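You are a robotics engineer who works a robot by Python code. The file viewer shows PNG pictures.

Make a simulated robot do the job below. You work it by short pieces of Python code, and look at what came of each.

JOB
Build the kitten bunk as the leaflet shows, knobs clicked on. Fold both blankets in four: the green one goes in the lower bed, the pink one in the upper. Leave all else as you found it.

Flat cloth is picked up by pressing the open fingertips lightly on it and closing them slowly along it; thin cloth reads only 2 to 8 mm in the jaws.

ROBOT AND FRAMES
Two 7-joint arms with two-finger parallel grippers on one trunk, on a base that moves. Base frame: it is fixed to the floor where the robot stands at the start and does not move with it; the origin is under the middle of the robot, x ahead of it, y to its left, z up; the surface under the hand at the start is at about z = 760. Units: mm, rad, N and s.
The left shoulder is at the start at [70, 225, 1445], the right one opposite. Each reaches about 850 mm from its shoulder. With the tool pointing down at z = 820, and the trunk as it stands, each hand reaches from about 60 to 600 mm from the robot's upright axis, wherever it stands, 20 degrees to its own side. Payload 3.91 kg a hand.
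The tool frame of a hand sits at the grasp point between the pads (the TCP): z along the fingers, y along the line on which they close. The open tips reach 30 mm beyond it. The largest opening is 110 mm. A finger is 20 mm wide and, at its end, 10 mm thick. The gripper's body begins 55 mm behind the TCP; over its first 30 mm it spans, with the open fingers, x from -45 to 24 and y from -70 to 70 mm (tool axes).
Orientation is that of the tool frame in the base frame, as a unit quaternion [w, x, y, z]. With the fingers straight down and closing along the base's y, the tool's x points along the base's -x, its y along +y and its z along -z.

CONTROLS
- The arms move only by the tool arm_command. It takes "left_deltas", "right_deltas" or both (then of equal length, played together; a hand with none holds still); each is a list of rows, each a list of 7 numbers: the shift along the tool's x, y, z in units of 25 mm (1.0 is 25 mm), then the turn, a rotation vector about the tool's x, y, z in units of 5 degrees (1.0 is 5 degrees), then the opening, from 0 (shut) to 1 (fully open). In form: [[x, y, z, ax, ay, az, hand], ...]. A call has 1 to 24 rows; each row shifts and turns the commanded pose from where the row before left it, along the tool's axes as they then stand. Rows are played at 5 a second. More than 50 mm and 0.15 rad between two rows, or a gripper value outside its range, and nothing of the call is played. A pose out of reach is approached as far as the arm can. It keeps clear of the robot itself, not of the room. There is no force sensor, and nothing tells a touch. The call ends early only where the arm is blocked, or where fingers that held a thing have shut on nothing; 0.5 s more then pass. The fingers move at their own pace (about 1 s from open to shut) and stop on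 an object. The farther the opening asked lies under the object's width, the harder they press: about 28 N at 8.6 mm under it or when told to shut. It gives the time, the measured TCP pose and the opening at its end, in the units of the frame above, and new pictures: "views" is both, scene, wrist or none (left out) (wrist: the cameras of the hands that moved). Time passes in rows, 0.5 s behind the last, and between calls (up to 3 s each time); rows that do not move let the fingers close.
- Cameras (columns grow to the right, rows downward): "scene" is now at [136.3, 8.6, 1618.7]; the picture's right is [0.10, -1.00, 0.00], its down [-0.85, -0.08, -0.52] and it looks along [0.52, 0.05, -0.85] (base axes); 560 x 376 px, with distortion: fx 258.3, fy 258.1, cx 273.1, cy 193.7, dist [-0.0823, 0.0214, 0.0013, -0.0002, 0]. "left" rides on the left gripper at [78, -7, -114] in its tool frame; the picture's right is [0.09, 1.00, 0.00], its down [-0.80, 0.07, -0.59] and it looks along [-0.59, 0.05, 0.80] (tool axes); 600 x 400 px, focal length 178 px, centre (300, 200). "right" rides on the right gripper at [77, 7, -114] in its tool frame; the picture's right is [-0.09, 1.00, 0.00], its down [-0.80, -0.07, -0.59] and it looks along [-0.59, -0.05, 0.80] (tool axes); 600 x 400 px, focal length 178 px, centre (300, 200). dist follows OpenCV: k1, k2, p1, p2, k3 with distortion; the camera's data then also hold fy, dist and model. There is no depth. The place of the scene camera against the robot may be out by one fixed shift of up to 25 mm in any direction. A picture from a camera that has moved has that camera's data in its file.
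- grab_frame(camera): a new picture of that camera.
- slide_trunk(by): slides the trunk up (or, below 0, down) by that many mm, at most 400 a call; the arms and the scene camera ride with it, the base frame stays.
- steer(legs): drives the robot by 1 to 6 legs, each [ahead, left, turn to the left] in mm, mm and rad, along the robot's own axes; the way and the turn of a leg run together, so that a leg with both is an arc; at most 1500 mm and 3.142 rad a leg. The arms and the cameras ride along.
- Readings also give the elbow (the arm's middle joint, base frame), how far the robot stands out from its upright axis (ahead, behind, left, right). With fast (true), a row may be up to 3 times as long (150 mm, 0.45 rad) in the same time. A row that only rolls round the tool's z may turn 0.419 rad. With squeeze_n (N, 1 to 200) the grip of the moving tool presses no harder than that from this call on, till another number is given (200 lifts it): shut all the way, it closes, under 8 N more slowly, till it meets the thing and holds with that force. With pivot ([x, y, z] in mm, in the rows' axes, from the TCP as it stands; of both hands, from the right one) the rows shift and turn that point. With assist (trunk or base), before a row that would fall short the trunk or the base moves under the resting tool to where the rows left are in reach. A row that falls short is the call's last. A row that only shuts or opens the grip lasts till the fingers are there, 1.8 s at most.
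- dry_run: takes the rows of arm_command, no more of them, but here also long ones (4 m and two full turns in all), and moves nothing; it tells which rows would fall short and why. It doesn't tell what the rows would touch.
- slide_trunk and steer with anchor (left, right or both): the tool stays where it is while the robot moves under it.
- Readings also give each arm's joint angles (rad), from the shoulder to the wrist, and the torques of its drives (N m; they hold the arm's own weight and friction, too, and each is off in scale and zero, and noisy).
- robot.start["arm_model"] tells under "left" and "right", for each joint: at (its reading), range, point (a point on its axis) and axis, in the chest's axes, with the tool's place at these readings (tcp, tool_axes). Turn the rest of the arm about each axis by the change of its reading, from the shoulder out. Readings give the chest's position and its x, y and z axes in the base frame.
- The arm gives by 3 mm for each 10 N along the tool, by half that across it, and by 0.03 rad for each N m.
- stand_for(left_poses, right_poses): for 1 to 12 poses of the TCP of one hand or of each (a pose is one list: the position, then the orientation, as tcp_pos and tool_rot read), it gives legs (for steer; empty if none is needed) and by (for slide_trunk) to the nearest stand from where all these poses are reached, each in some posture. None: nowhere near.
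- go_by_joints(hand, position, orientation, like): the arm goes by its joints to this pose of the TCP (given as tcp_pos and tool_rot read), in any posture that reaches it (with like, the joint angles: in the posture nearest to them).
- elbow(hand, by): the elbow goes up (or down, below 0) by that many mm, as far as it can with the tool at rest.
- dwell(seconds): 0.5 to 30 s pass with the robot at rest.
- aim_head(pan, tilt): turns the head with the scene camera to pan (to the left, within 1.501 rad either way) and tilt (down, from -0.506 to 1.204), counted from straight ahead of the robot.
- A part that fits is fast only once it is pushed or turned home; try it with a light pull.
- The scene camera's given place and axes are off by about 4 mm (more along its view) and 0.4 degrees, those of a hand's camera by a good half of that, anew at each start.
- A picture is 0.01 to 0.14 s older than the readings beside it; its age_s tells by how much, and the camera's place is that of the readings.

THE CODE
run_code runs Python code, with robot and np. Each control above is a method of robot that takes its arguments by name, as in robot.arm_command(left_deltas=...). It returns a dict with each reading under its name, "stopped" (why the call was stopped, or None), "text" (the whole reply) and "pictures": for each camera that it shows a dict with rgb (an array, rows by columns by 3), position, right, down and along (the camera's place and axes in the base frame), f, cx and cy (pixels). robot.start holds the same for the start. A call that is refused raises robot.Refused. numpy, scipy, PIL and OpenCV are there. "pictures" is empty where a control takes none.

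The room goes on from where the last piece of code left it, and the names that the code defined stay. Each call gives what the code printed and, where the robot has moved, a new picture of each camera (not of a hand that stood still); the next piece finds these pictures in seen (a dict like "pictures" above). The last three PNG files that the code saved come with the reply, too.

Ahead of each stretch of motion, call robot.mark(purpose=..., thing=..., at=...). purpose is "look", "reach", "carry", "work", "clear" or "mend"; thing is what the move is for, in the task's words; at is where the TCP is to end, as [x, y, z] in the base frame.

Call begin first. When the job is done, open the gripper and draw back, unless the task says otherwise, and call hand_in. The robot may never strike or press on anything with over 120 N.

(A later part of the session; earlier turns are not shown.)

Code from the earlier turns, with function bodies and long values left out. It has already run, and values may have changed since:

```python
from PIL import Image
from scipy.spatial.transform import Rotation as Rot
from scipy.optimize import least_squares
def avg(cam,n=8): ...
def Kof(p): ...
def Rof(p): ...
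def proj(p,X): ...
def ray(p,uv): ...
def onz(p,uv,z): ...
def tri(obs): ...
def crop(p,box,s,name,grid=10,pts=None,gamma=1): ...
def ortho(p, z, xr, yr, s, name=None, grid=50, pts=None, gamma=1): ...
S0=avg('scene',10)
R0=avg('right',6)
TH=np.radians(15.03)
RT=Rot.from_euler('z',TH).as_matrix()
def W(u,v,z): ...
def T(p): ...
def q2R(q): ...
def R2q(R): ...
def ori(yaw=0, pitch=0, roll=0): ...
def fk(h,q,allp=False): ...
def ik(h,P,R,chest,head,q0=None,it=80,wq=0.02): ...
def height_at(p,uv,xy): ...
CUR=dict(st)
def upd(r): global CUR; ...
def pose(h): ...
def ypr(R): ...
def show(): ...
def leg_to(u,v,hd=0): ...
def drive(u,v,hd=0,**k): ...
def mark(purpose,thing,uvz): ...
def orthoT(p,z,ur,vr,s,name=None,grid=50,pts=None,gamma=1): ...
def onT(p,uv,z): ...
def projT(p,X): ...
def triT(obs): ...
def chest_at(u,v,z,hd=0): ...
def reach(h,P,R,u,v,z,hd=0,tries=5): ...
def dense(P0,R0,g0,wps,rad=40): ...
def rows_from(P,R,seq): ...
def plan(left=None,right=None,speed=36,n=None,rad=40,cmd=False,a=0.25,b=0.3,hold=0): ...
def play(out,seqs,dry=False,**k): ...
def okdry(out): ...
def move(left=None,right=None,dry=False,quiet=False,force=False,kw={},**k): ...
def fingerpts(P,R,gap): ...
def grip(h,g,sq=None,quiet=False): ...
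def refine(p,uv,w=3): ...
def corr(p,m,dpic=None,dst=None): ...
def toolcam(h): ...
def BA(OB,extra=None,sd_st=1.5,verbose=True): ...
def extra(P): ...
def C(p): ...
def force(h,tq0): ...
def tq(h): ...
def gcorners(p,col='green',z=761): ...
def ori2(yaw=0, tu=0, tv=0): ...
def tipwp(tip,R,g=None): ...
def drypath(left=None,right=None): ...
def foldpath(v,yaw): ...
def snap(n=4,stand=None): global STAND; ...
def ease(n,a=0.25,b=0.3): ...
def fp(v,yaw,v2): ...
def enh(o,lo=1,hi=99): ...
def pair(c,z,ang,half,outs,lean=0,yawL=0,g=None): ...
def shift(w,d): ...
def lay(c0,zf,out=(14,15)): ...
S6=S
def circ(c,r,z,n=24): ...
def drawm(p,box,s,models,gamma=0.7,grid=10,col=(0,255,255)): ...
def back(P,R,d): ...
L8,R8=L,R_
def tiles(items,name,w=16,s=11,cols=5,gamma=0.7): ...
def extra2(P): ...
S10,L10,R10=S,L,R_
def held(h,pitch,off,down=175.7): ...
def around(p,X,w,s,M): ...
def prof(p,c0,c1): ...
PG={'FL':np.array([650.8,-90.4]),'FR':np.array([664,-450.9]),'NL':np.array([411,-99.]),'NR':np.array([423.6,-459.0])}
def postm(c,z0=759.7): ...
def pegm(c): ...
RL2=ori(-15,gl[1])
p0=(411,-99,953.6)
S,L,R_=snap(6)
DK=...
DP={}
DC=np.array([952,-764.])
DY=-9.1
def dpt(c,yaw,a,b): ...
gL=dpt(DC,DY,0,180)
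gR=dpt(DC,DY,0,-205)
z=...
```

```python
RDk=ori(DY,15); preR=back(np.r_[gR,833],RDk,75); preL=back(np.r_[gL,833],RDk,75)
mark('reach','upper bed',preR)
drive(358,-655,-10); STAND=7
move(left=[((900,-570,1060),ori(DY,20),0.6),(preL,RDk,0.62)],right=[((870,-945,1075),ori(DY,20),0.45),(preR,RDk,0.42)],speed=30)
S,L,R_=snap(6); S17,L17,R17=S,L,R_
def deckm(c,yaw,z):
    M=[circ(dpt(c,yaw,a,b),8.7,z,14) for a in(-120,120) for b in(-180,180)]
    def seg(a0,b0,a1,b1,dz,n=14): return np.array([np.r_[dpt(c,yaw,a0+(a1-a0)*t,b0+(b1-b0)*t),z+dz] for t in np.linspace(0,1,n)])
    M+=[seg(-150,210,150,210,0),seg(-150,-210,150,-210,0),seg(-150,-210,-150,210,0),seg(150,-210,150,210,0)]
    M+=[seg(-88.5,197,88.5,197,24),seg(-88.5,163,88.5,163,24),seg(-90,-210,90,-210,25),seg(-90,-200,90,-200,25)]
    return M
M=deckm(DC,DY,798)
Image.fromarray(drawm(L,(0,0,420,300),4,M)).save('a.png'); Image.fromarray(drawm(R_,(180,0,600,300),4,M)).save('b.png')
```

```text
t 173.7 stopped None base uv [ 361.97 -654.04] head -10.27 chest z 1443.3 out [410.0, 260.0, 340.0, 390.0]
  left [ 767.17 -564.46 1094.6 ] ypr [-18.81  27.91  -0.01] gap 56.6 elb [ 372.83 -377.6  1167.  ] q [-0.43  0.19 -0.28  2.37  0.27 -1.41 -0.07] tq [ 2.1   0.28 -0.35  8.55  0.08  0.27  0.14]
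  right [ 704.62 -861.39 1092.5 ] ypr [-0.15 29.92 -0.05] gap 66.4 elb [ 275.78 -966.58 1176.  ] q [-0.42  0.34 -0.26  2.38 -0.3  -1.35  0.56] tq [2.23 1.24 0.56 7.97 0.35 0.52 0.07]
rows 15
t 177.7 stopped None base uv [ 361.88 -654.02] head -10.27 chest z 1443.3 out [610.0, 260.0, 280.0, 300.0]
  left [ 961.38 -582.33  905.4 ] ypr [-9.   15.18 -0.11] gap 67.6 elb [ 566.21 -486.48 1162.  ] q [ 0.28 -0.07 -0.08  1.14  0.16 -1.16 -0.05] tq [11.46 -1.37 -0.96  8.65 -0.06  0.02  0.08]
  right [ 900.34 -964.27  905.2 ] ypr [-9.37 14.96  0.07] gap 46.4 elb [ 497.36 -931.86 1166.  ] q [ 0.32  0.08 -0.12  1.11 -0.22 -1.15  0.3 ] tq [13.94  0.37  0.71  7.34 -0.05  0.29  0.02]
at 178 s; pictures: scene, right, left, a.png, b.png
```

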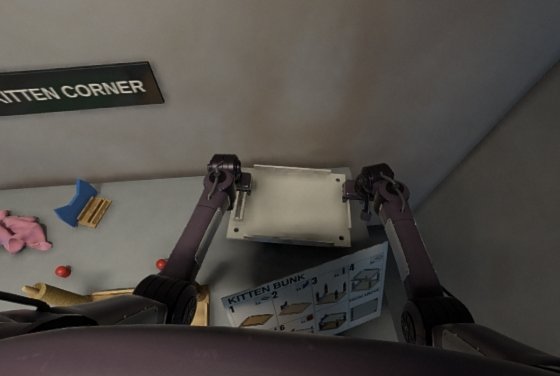

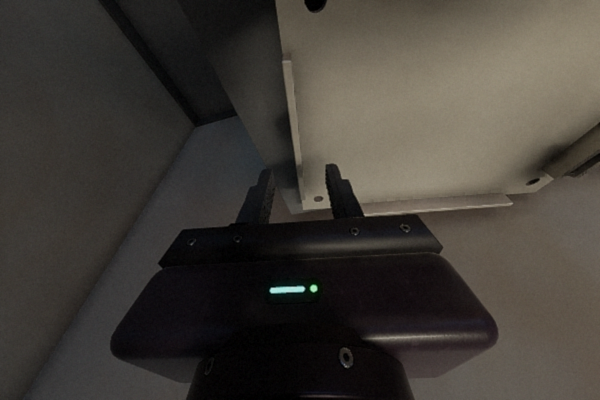

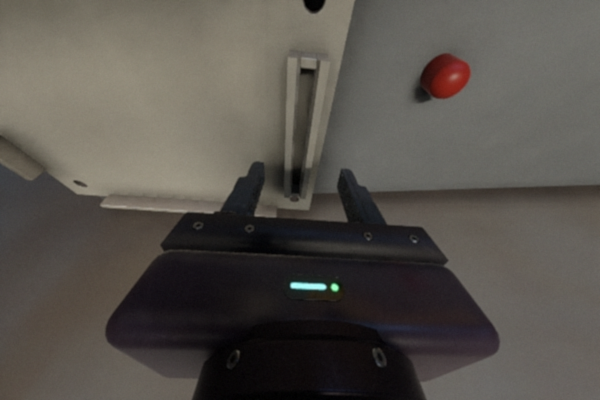

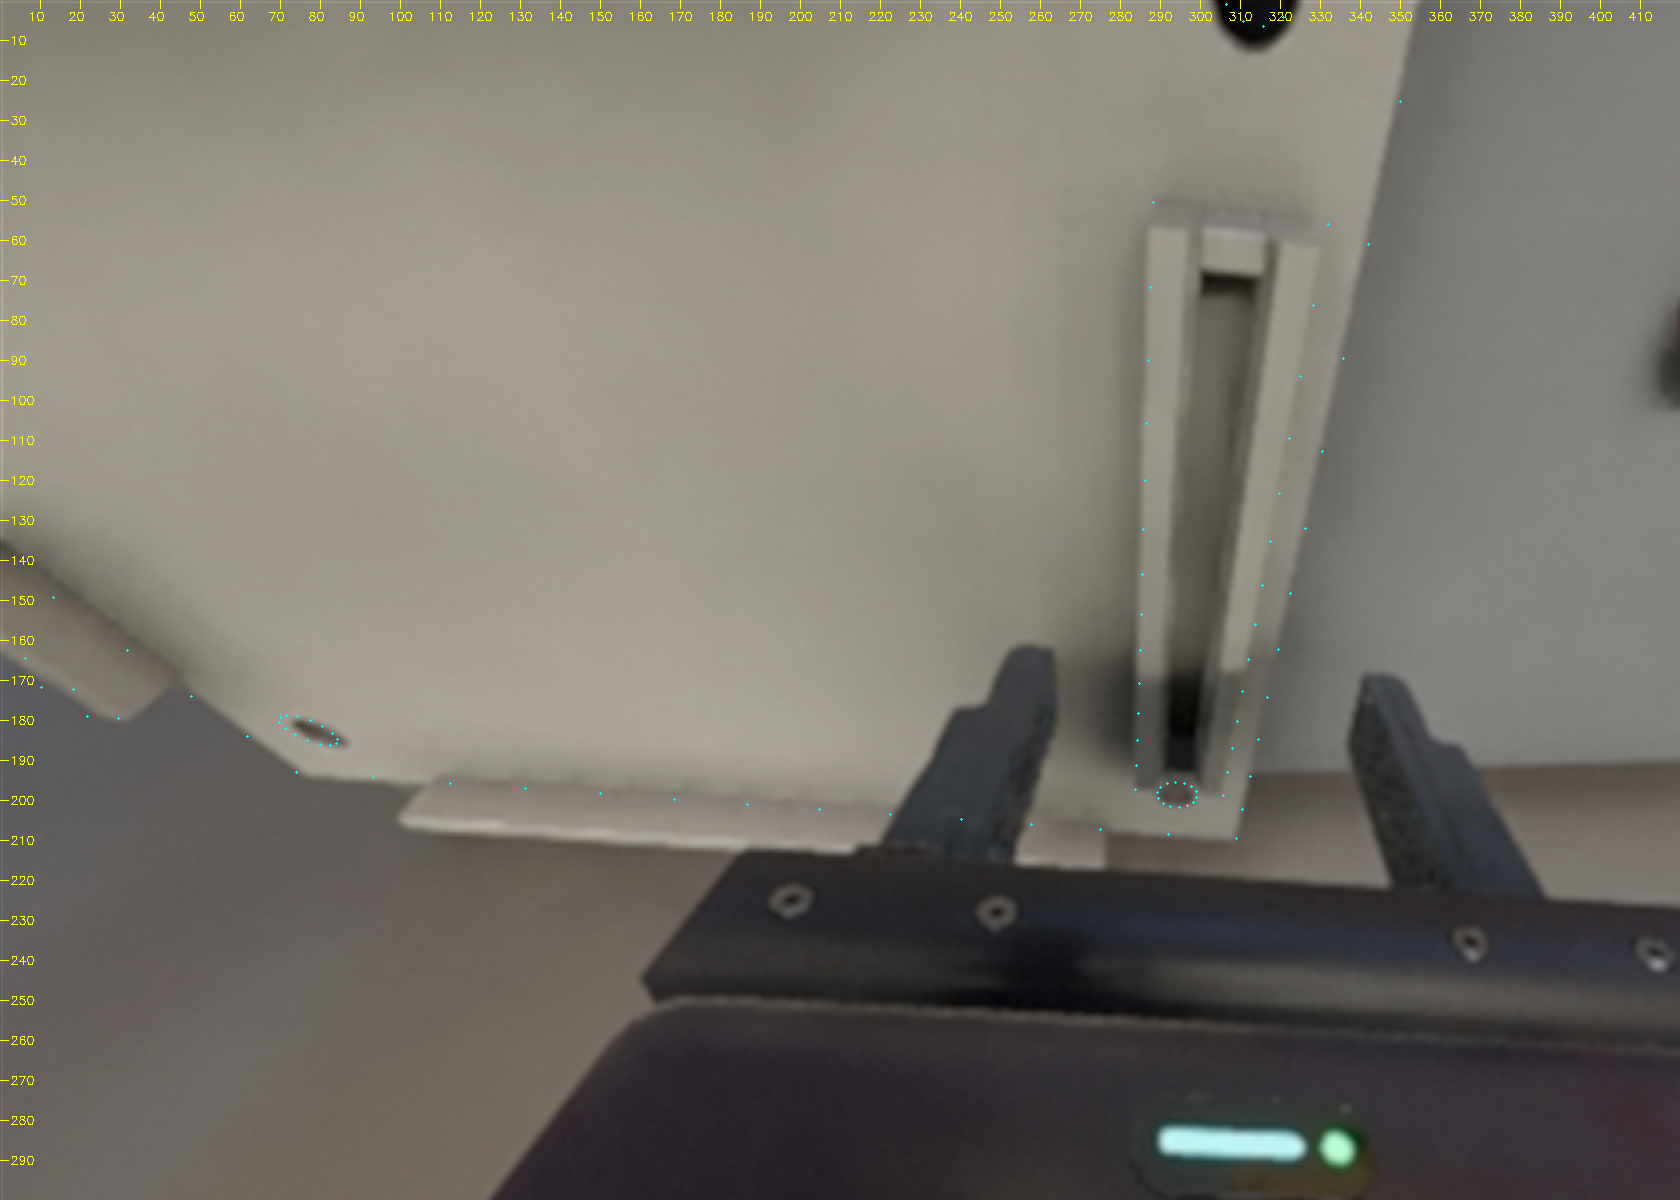

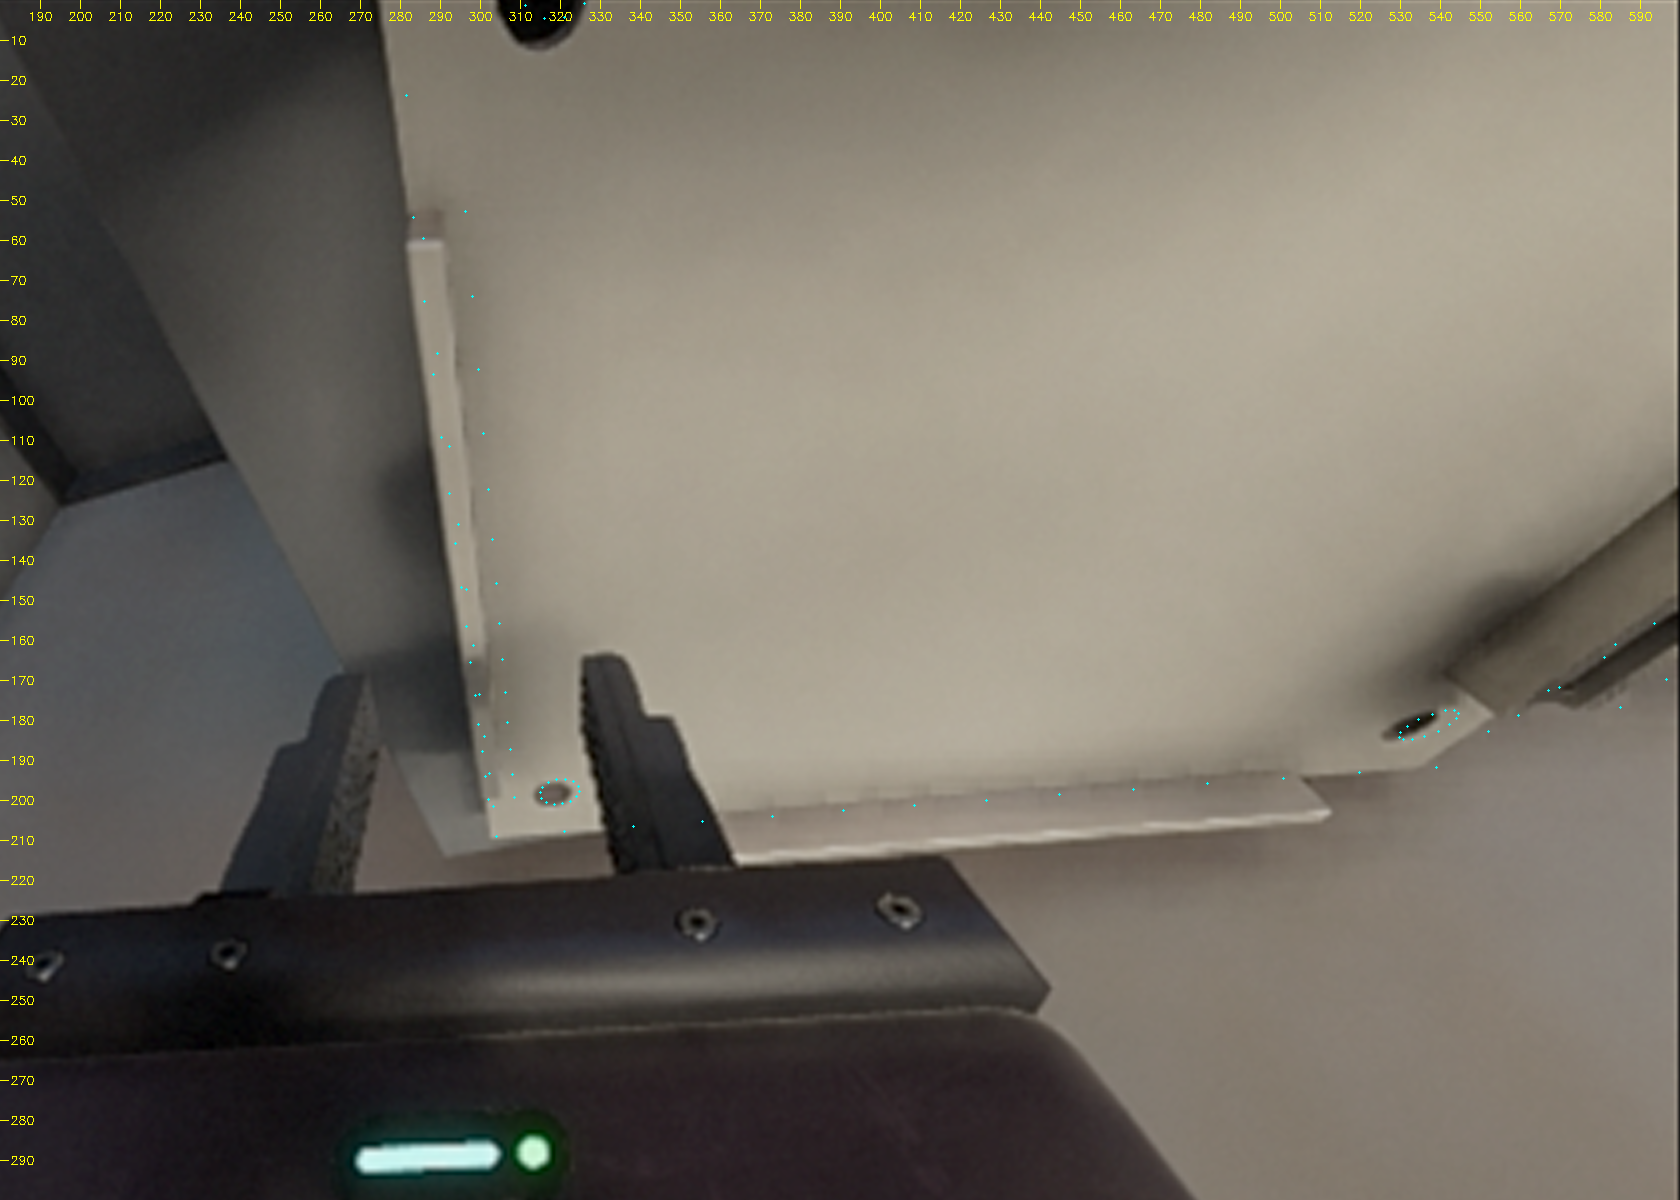

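```python
def fitdeck(obs,x0):
    def res(x): return np.concatenate([projT(C(p),np.r_[dpt(x[:2],x[2],a,b),x[3]+dz])[0]-uv for p,(a,b,dz),uv in obs])
    s=least_squares(res,x0); return s.x,s.fun.reshape(-1,2).round(1)
obs=[(L17,(120,180,0),(294.3,198.5)),(L17,(120,-180,0),(79.7,183.2)),(L17,(-112,180,0),(313.5,12.3)),(L17,(150,210,0),(309,209.5)),(L17,(150,-210,0),(76.5,193.7)),
(R17,(120,-180,0),(318,198.3)),(R17,(120,180,0),(532.3,181.2)),(R17,(-112,-180,0),(314.5,12.3)),(R17,(150,-210,0),(302.7,209.3)),(R17,(150,210,0),(535.5,191.3))]
x,e=fitdeck(obs,[952,-764,-9.1,798]); print(x,e.tolist())
def todeck(X,x):
    t=np.radians(x[2]); d=np.atleast_2d(X)[:,:2]-x[:2]; return np.c_[d@[np.cos(t),np.sin(t)],d@[-np.sin(t),np.cos(t)]]
print('slot',todeck(onT(C(L17),[(287,56.7),(329.7,61),(284.3,165),(311.3,165)],x[3]+24),x))
print('rail',todeck(onT(C(R17),[(281.8,60.7),(290.8,60.2),(295,150),(300,150)],x[3]+25),x))
print(onT(C(L17),[(303,2),(324.5,2)],x[3]))
```

```text
[ 955.94 -766.14   -8.98  795.16] [[-0.8, 0.2], [0.4, -0.0], [-2.5, -0.6], [-1.0, 0.0], [0.5, -0.3], [1.0, 0.0], [0.3, 0.5], [2.2, -0.3], [0.9, -0.1], [-0.7, 0.6]]
slot [[-87.93 163.71]
 [-88.35 197.9 ]
 [ 23.1  163.62]
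 [ 19.43 197.92]]
rail [[ -90.14 -210.32]
 [ -89.76 -203.15]
 [  -5.13 -209.37]
 [  -4.49 -203.56]]
[[ 867.93 -576.81  795.16]
 [ 869.03 -560.67  795.16]]
at 178 s; pictures: none, as the robot has not moved
```

```python
DX=x; RDk=ori(-9.0,15)
GLp=np.r_[dpt(DX[:2],DX[2],-5.5,180.2),831.5]; GRp=np.r_[dpt(DX[:2],DX[2],-5.5,-206.5),831.5]
mark('reach','upper bed',GRp)
move(left=[(GLp,RDk,0.5)],right=[(GRp,RDk,0.27)],speed=16,quiet=True)
tl,tr=tq('left'),tq('right')
grip(['left','right'],0)
print(force('left',tl),force('right',tr))
S,L,R_=snap(6); L18,R18=L,R_; DGL=pose('left'); DGR=pose('right')
M=deckm(DX[:2],DX[2],DX[3])
Image.fromarray(drawm(L,(0,0,420,260),4,M)).save('a.png'); Image.fromarray(drawm(R_,(180,0,600,260),4,M)).save('b.png')
```

```text
t 180.9 stopped None base uv [ 361.88 -654.02] head -10.27 chest z 1443.3 out [630.0, 260.0, 280.0, 290.0]
  left [ 978.72 -586.78  831.  ] ypr [-9.   14.96 -0.1 ] gap 33.8 elb [ 618.63 -499.51 1188.  ] q [ 0.48 -0.08 -0.04  0.64  0.11 -0.87 -0.01] tq [14.06 -2.43 -0.85  7.91 -0.42  0.12  0.13]
  right [ 918.2  -969.48  831.2 ] ypr [-8.89 15.07 -0.12] gap 7.8 elb [ 552.18 -932.08 1194.  ] q [ 0.53  0.05 -0.17  0.6  -0.15 -0.84  0.25] tq [16.19 -1.39 -0.03  7.16 -0.22  0.44  0.01]
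[-0.22 -1.45  1.87] [ 1.43  1.45 -0.28]
at 181 s; pictures: scene, right, left, a.png, b.png
```

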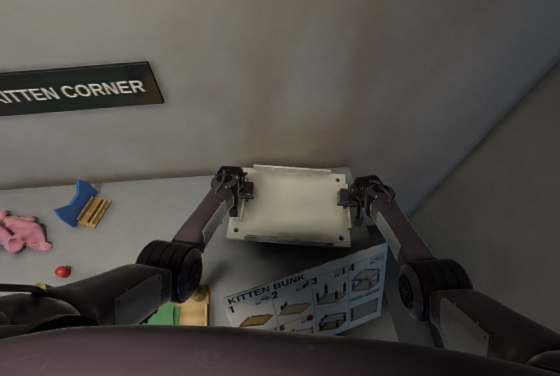

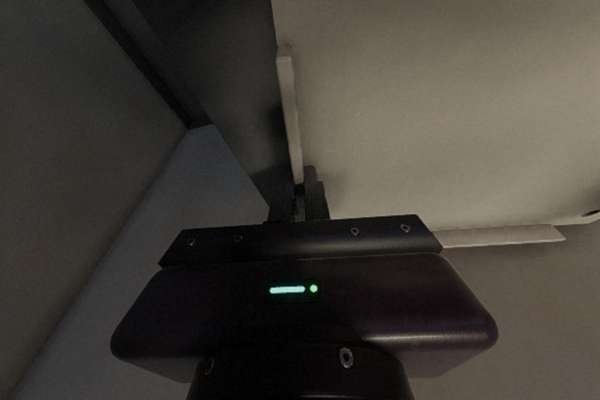

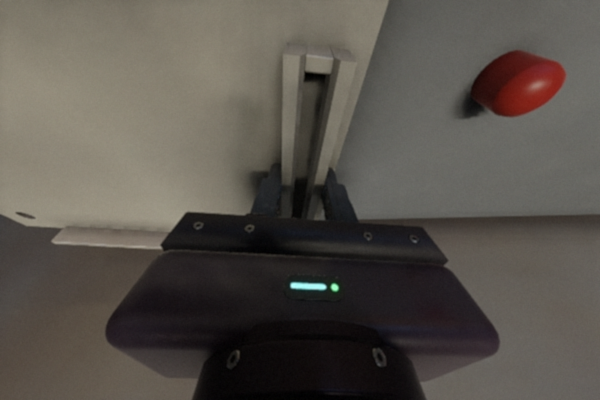

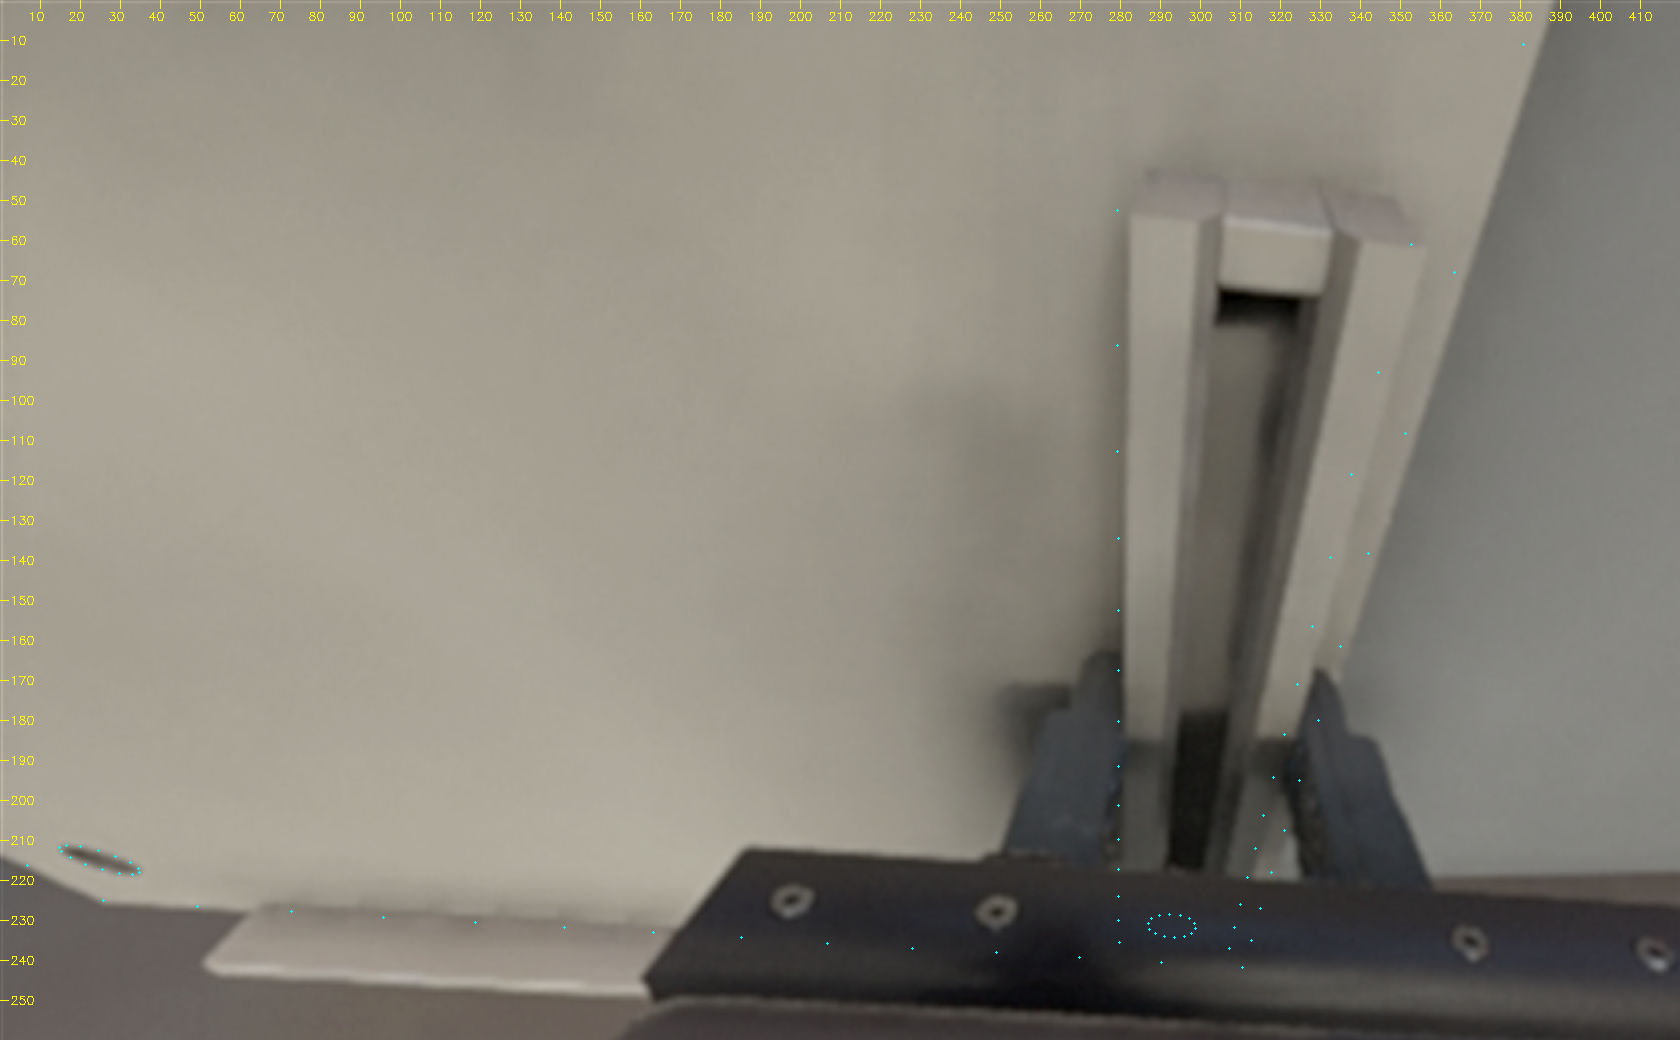

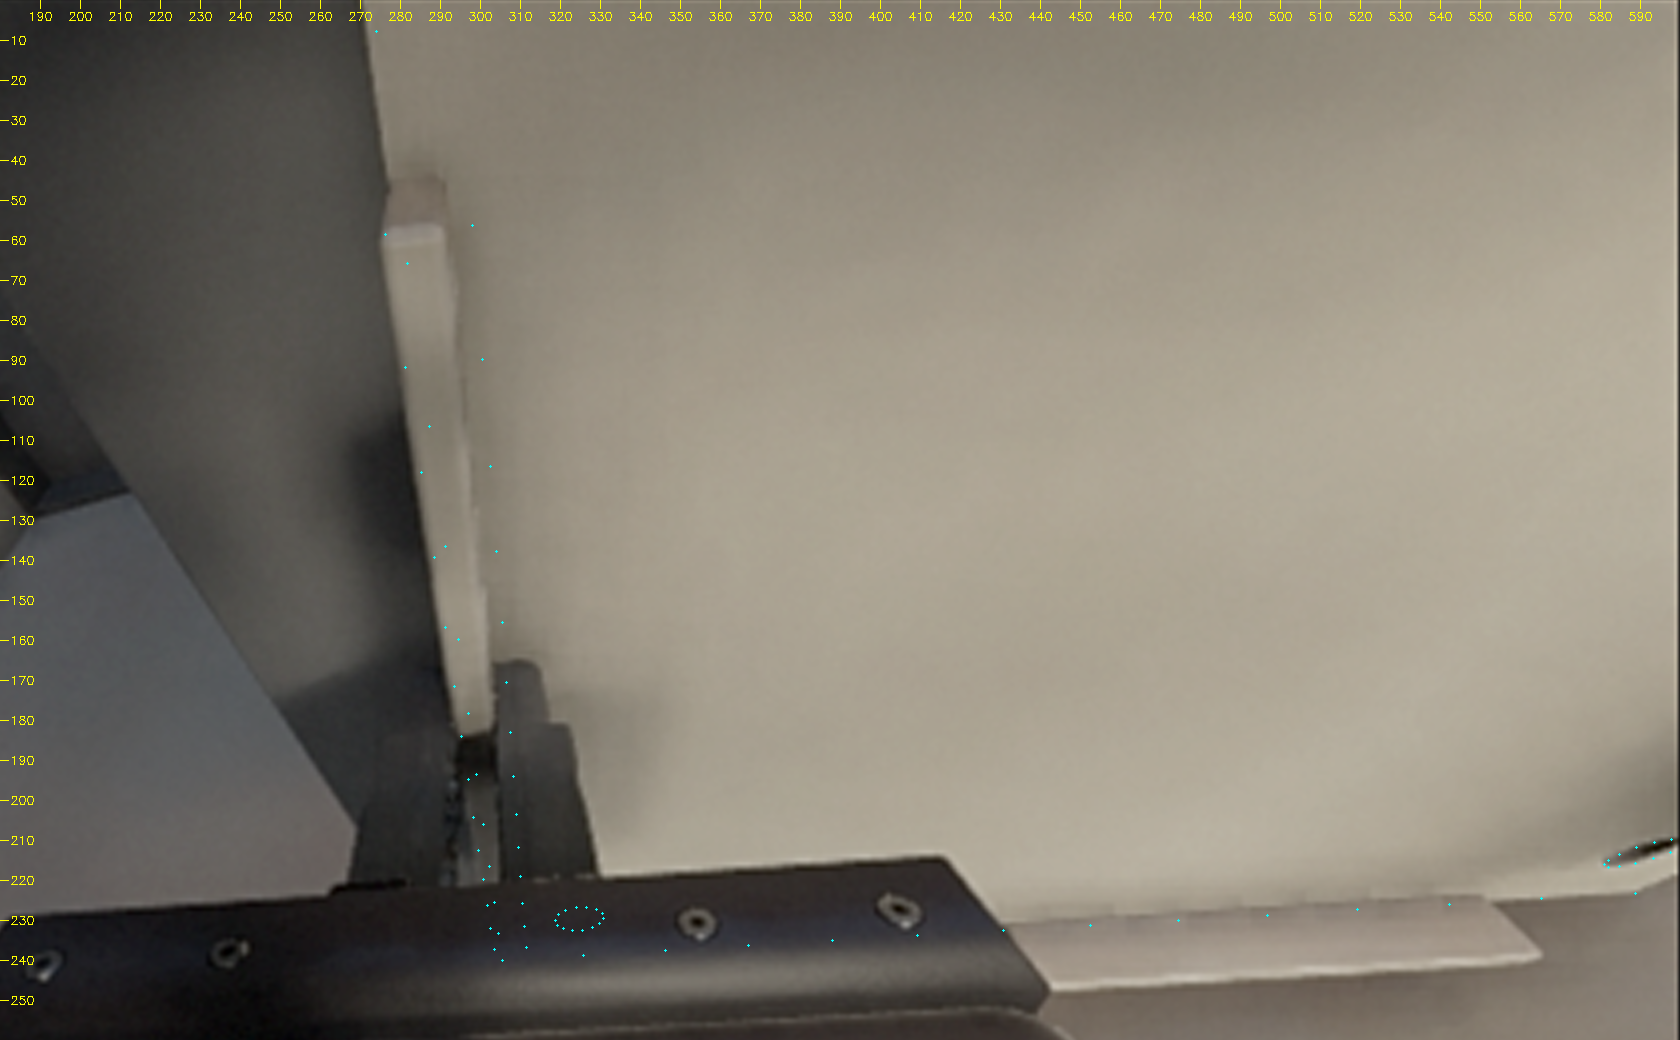

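```python
def Tmat(c,yaw,z):
    M=np.eye(4); M[:3,:3]=Rot.from_euler('z',np.radians(yaw)).as_matrix(); M[:3,3]=[c[0],c[1],z]; return M
def Hmat(P,R):
    M=np.eye(4); M[:3,:3]=RT.T@R; M[:3,3]=T(P); return M
D0=Tmat(DX[:2],DX[2],DX[3]); REL={'left':np.linalg.inv(D0)@Hmat(*DGL),'right':np.linalg.inv(D0)@Hmat(*DGR)}
def deckwp(c,yaw,z):
    D=Tmat(c,yaw,z); return [((D@REL[h])[:3,3],RT@(D@REL[h])[:3,:3],0.0) for h in('left','right')]
def deckmove(poses,**k):
    w=[deckwp(*p) for p in poses]; return move(left=[x[0] for x in w],right=[x[1] for x in w],**k)
def decknow():
    Ds=[Hmat(*pose(h))@np.linalg.inv(REL[h]) for h in('left','right')]
    pl,pr=T(pose('left')[0]),T(pose('right')[0]); rl,rr=REL['left'][:3,3],REL['right'][:3,3]
    yaw=np.degrees(np.arctan2(*(pl-pr)[1::-1])-np.arctan2(*(rl-rr)[1::-1])); c=(pl+pr)/2-Rot.from_euler('z',np.radians(yaw)).apply((rl+rr)/2)
    return c,yaw
c1=DX[:2]+[-30,5]
mark('carry','upper bed',deckwp(c1,-9,1072)[1][0])
tl,tr=tq('left'),tq('right')
deckmove([(DX[:2]+[-2,0],DX[2],840),(DX[:2]+[-20,3],DX[2],950),(c1,DX[2],1072)],speed=20,a=0.4)
print(decknow())
S,L,R_=snap(5); L19,R19=L,R_
c,yaw=decknow(); M=deckm(c[:2],yaw,c[2])
Image.fromarray(drawm(L,(0,0,420,260),4,M)).save('a.png'); Image.fromarray(drawm(R_,(180,0,600,260),4,M)).save('b.png')
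```

```text
STOPPED: clock: 185.9
left_tcp_pos: [1068.3, -317.8, 1102.0]
left_tool_rot: [0.127, -0.052, 0.991, 0.008]
left_finger_gap: 33.8
left_joint angles: [0.307, -0.044, -0.042, 1.676, -0.316, -1.731, 0.375]
left_joint torques: [14.3, -1.79, -1.06, 10.42, 0.15, 0.14, 0.02]
left_elbow: [679.0, -315.0, 1163.0]
right_tcp_pos: [1109.0, -701.6, 1101.1]
right_tool_rot: [0.129, -0.053, 0.99, 0.008]
right_finger_gap: 7.8
right_joint angles: [0.375, -0.112, 0.209, 1.604, -0.808, -1.744, 0.583]
right_joint torques: [15.76, -1.1, -1.91, 9.04, 0.02, 0.52, 0.03]
right_elbow: [732.0, -719.0, 1173.0]
left joints allow a tur
rows 18
t 185.9 stopped stopped in row 18 (left hand): the arm was blocked (arm near the robot's body); the commanded pose is now the measured one base uv [ 361.88 -654.02] head -10.27 chest z 1443.0 out [600.0, 260.0, 280.0, 310.0]
  left [ 949.34 -583.96 1102.  ] ypr [-9.04 14.61  0.16] gap 33.8 elb [ 574.08 -480.31 1163.  ] q [ 0.31 -0.04 -0.04  1.68 -0.32 -1.73  0.38] tq [14.3  -1.79 -1.06 10.42  0.15  0.14  0.02]
  right [ 889.12 -965.19 1101.1 ] ypr [-8.92 14.85  0.13] gap 7.8 elb [ 520.5  -884.23 1173.  ] q [ 0.38 -0.11  0.21  1.6  -0.81 -1.74  0.58] tq [15.76 -1.1  -1.91  9.04  0.02  0.52  0.03]
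(array([ 926.71, -762.59, 1065.61]), np.float64(-8.97265561508699))
at 186 s; pictures: scene, right, left, a.png, b.png
```

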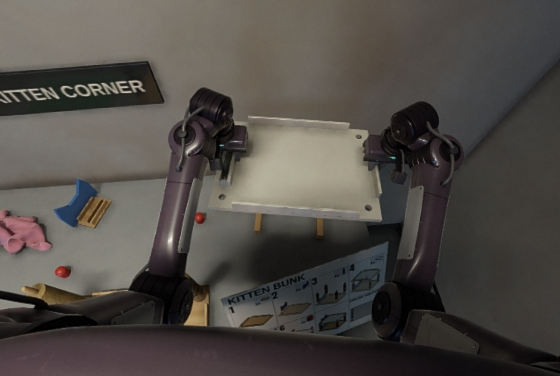

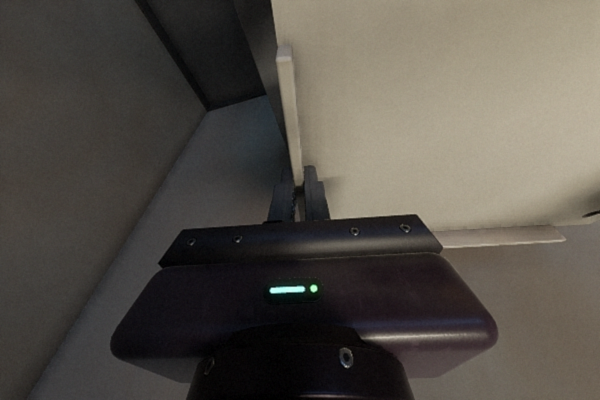

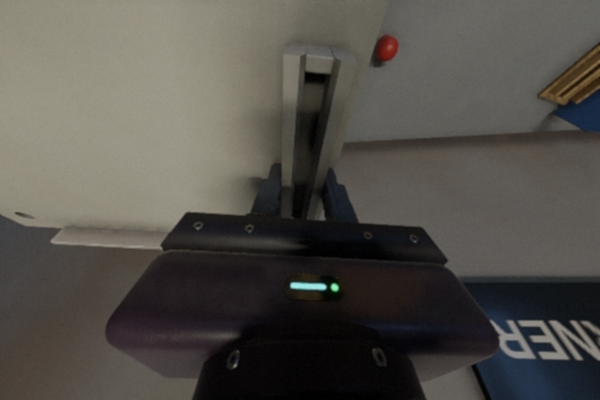

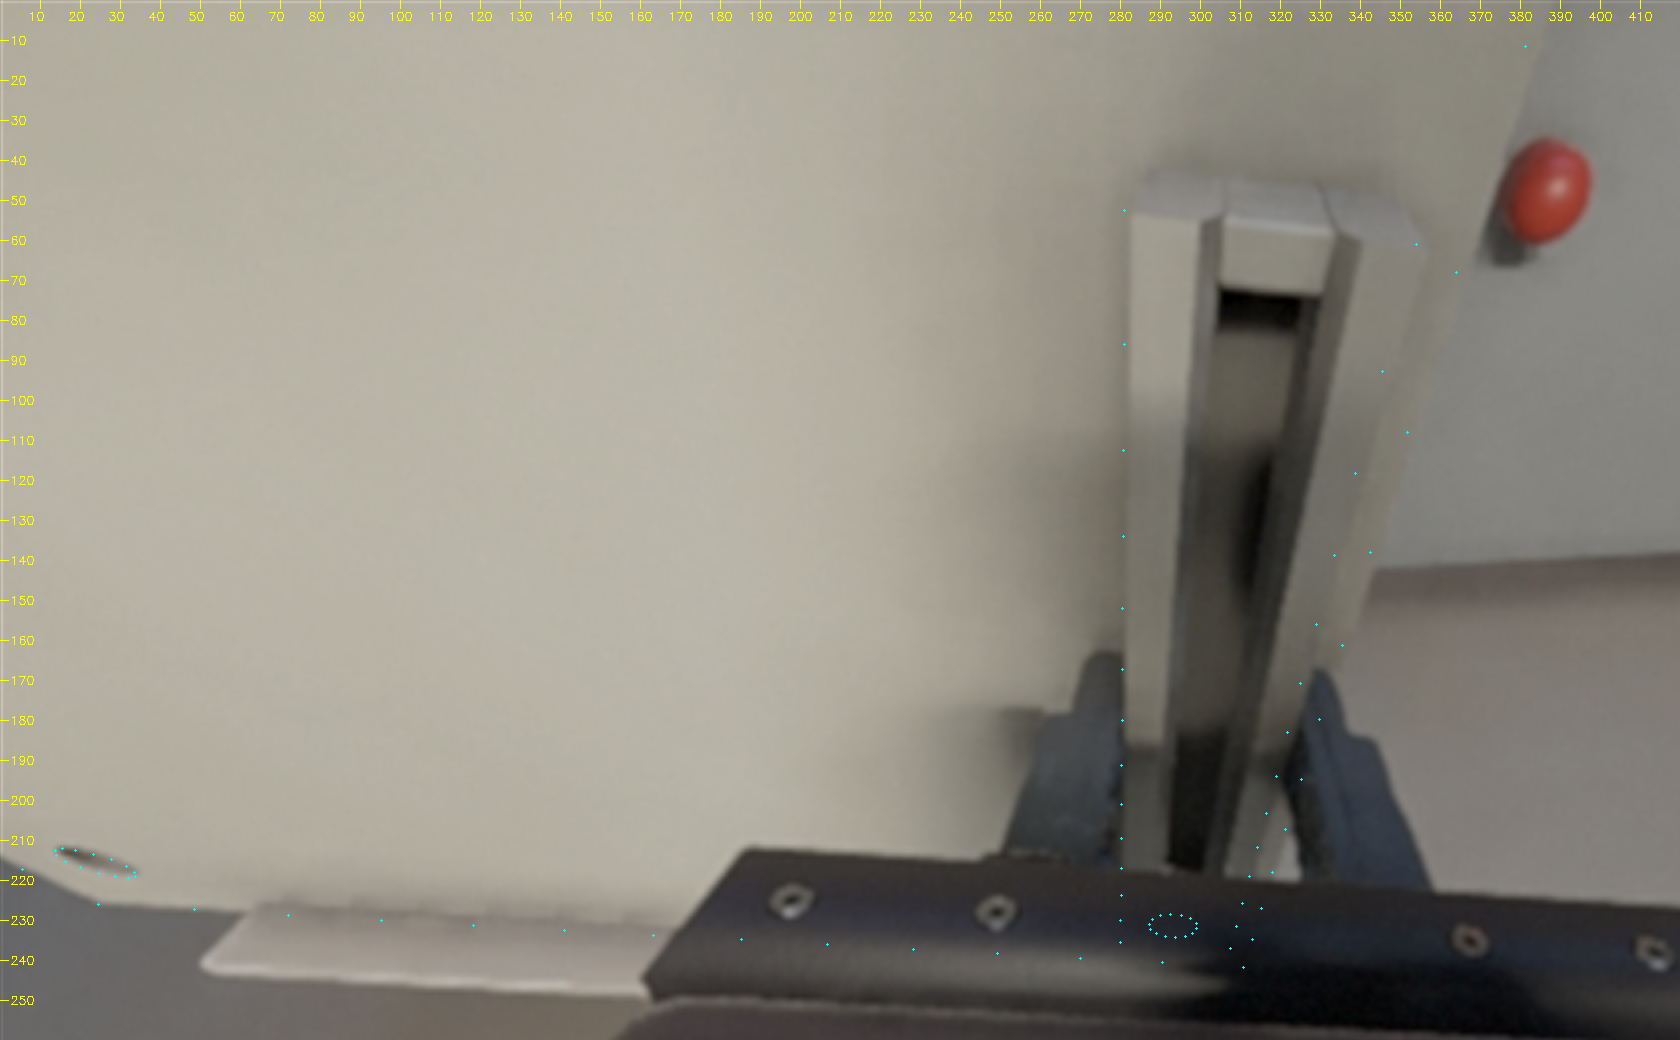

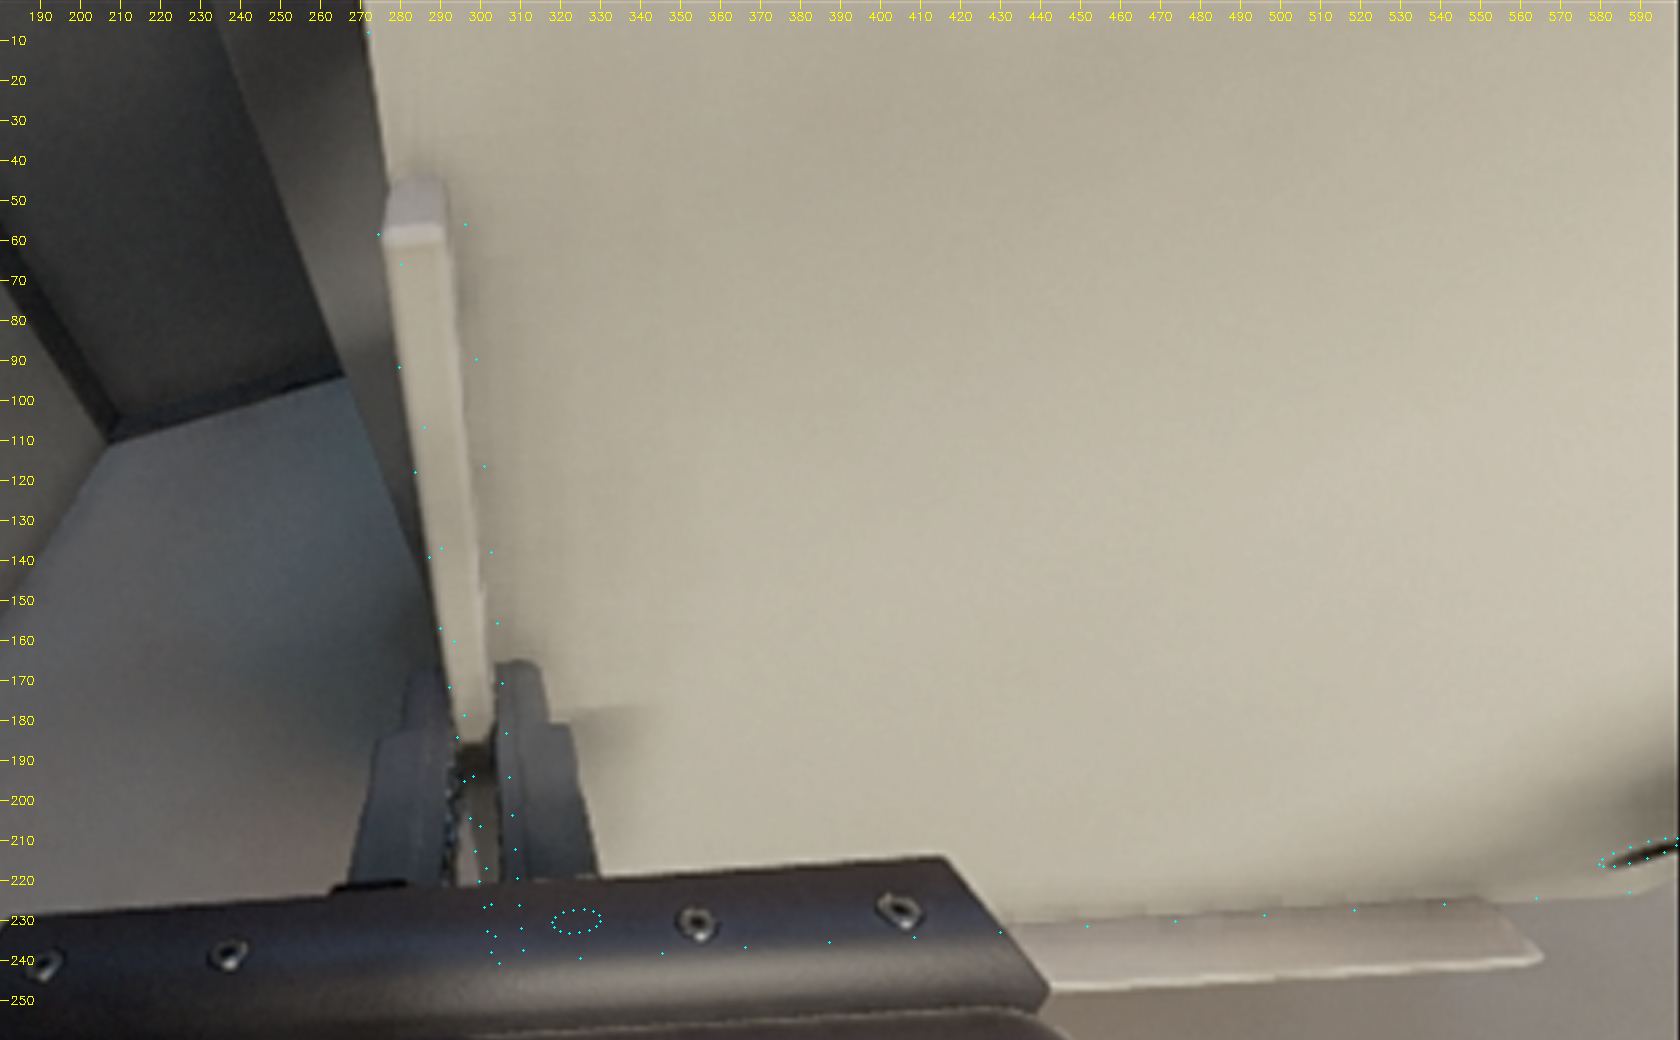

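```python
BC=np.mean([PG[k] for k in PG],0); BY=2.0; print(BC)
c,yaw=decknow(); b=CUR['robot x, y, heading']; bu=T([b[0],b[1],0])[:2]; hd=np.degrees(b[2]-TH)
dy=BY-yaw; rel=Rot.from_euler('z',np.radians(dy)).apply(np.r_[c[:2]-bu,0])[:2]
mark('carry','upper bed',deckwp(BC,BY,1065)[1][0])
drive(*(BC-rel),hd+dy); STAND=8
print(decknow())
S,L,R_=snap(8); S20=S
c,yaw=decknow()
def bedm(c,yaw,z):
    def seg(a0,b0,a1,b1,dz,n=30): return np.array([np.r_[dpt(c,yaw,a0+(a1-a0)*t,b0+(b1-b0)*t),z+dz] for t in np.linspace(0,1,n)])
    return [seg(-150,-210,-150,210,0),seg(-150,210,150,210,0),seg(-150,-210,150,-210,0)]
M=deckm(c[:2],yaw,c[2])[:4]+[circ(PG[k],22,z) for k in('NL','NR') for z in(775.7,900)]+bedm(BC,BY,775.7)
Image.fromarray(drawm(S,(190,120,400,290),8,M)).save('a.png')
```

```text
[ 537.35 -274.82]
t 189.7 stopped None base uv [ -45.59 -281.61] head 1.13 chest z 1443.0 out [600.0, 260.0, 280.0, 310.0]
  left [ 519.47  -93.3  1102.4 ] ypr [ 2.21 14.67  0.22] gap 33.8 elb [ 131.55  -65.35 1164.  ] q [ 0.31 -0.04 -0.04  1.68 -0.32 -1.73  0.38] tq [14.67 -1.99 -0.73  9.81  0.23  0.29  0.11]
  right [ 534.59 -478.92 1101.4 ] ypr [ 2.25 14.89  0.06] gap 7.8 elb [ 157.97 -472.12 1173.  ] q [ 0.38 -0.11  0.21  1.6  -0.81 -1.74  0.58] tq [16.65  0.13 -1.93  8.58  0.14  0.46  0.01]
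(array([ 532.04, -272.9 , 1065.96]), np.float64(2.249244785813679))
at 190 s; pictures: scene, right, left, a.png
```

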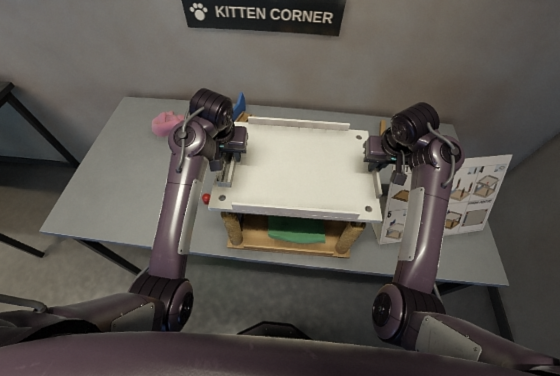

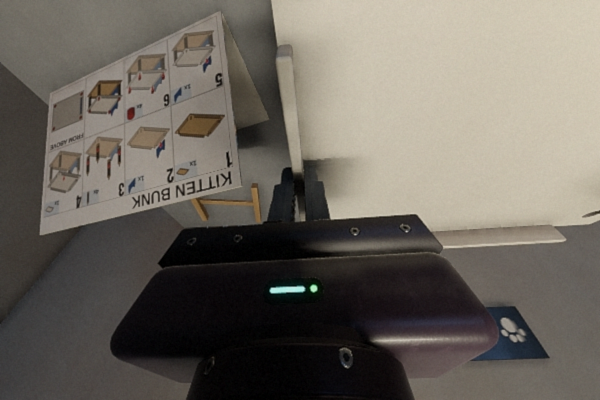

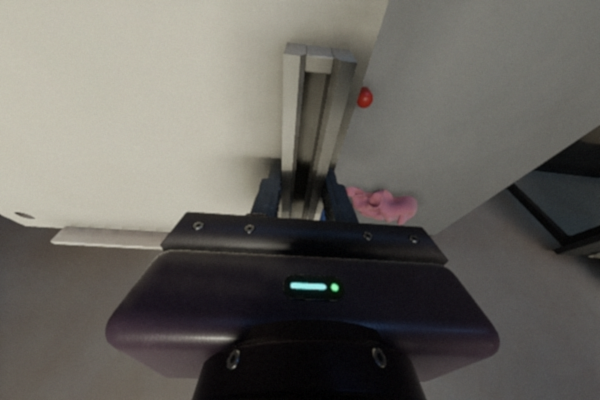

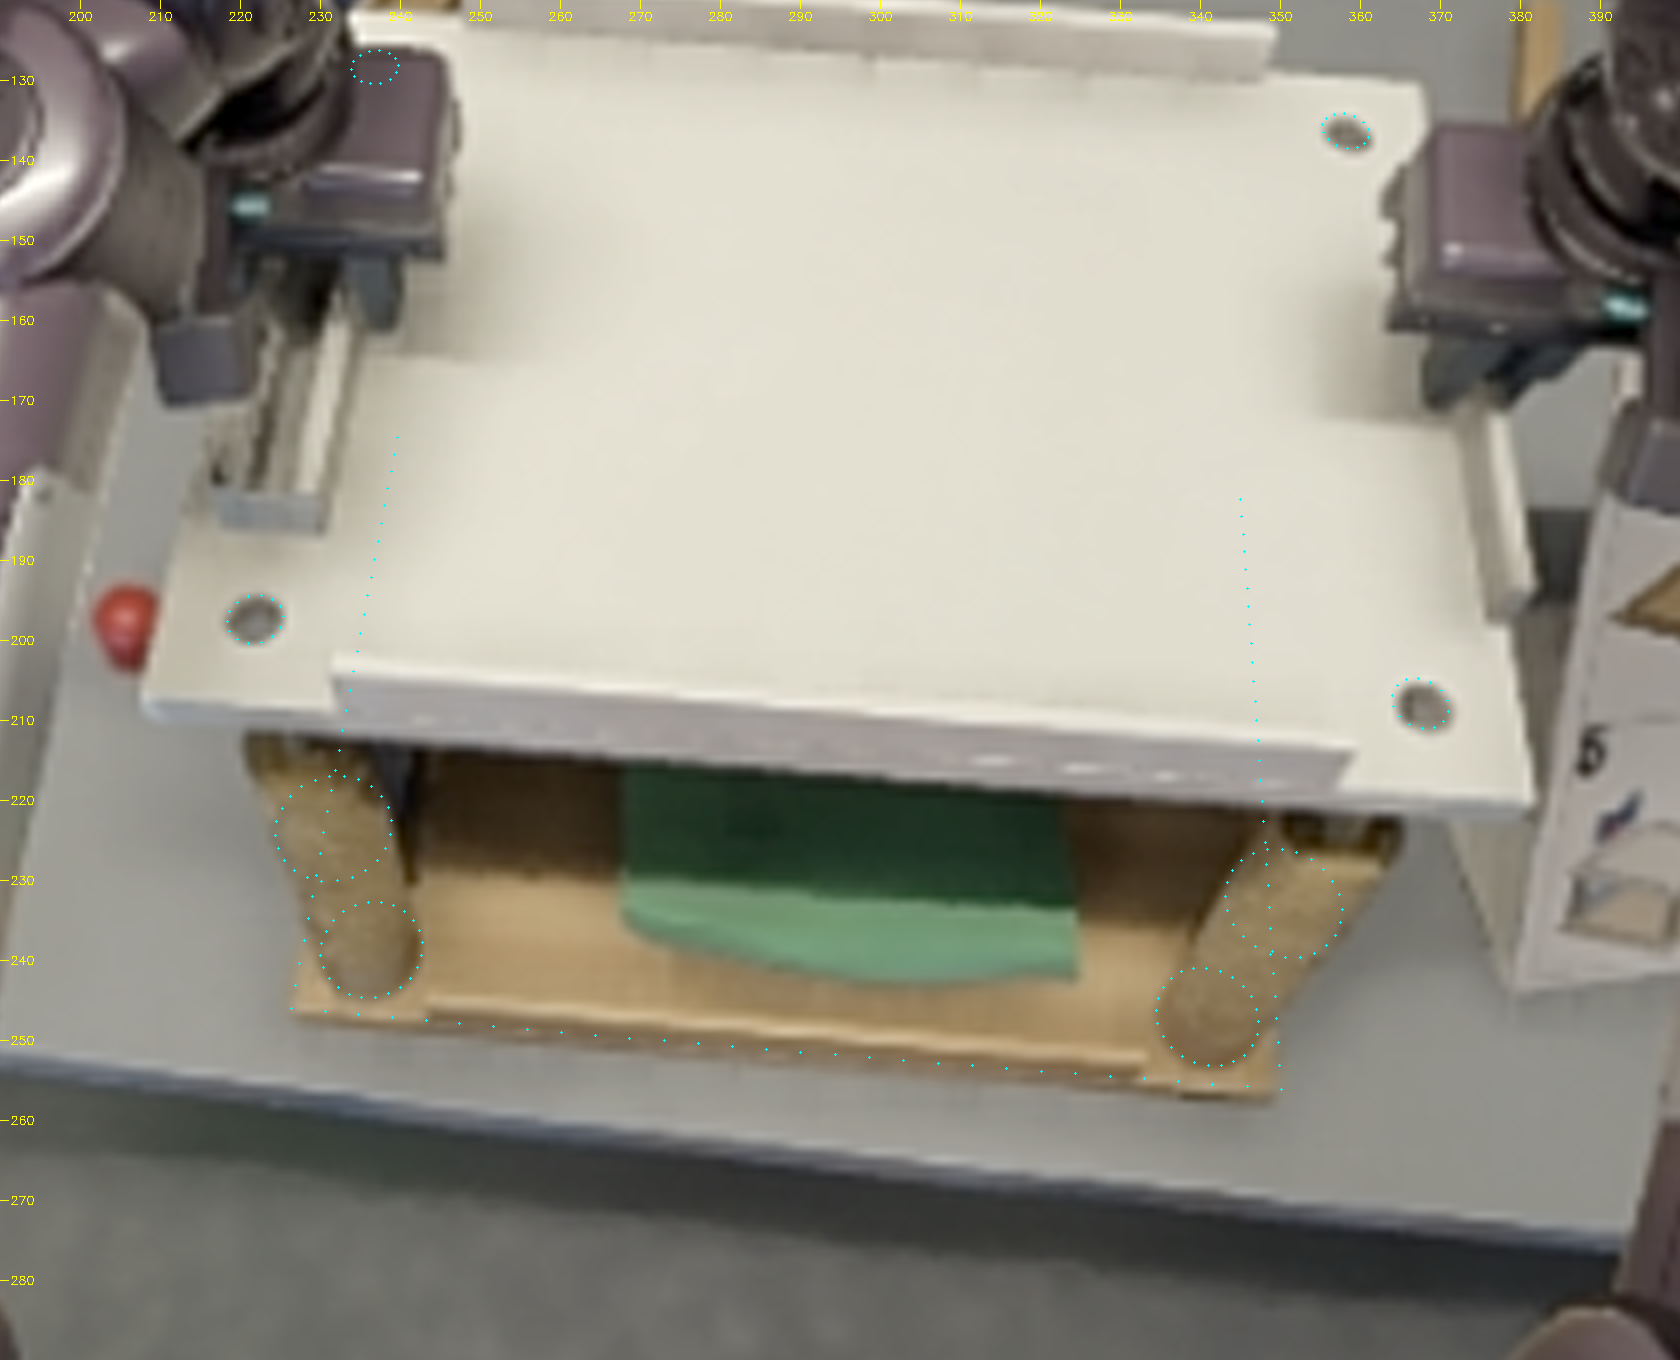

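```python
BC=np.array([537.2,-274.6])
mark('carry','upper bed',deckwp(BC,BY,990)[1][0])
deckmove([(BC,BY,1050),(BC,BY,1036)],n=6,rad=4,quiet=True); print(decknow())
tl,tr=tq('left'),tq('right')
deckmove([(BC,BY,1021)],n=5); print(decknow(),force('left',tl),force('right',tr))
S,L,R_=snap(4)
crop(S,(190,120,400,290),7,'a.png')
```

```text
(array([ 537.99, -275.17, 1035.71]), np.float64(2.0855046154972325))
rows 5
t 192.4 stopped None base uv [ -45.59 -281.61] head 1.13 chest z 1443.0 out [610.0, 260.0, 280.0, 310.0]
  left [ 525.1   -94.71 1056.6 ] ypr [ 1.92 15.11 -0.04] gap 33.8 elb [ 123.    -54.77 1160.  ] q [ 0.28 -0.01 -0.07  1.59 -0.3  -1.59  0.39] tq [14.18 -0.54  1.83 10.87  0.44  0.19  0.11]
  right [ 538.27 -480.63 1056.9 ] ypr [ 2.05 15.44 -0.11] gap 7.8 elb [ 147.74 -502.5  1166.  ] q [ 0.33 -0.01  0.11  1.52 -0.77 -1.58  0.64] tq [15.13  2.55  0.33  9.1   0.3   0.05 -0.03]
(array([ 536.76, -274.48, 1020.81]), np.float64(1.9589578475875216)) [-0.17  0.07  0.51] [ 1.15 -0.92 -0.84]
at 192 s; pictures: scene, right, left, a.png
```

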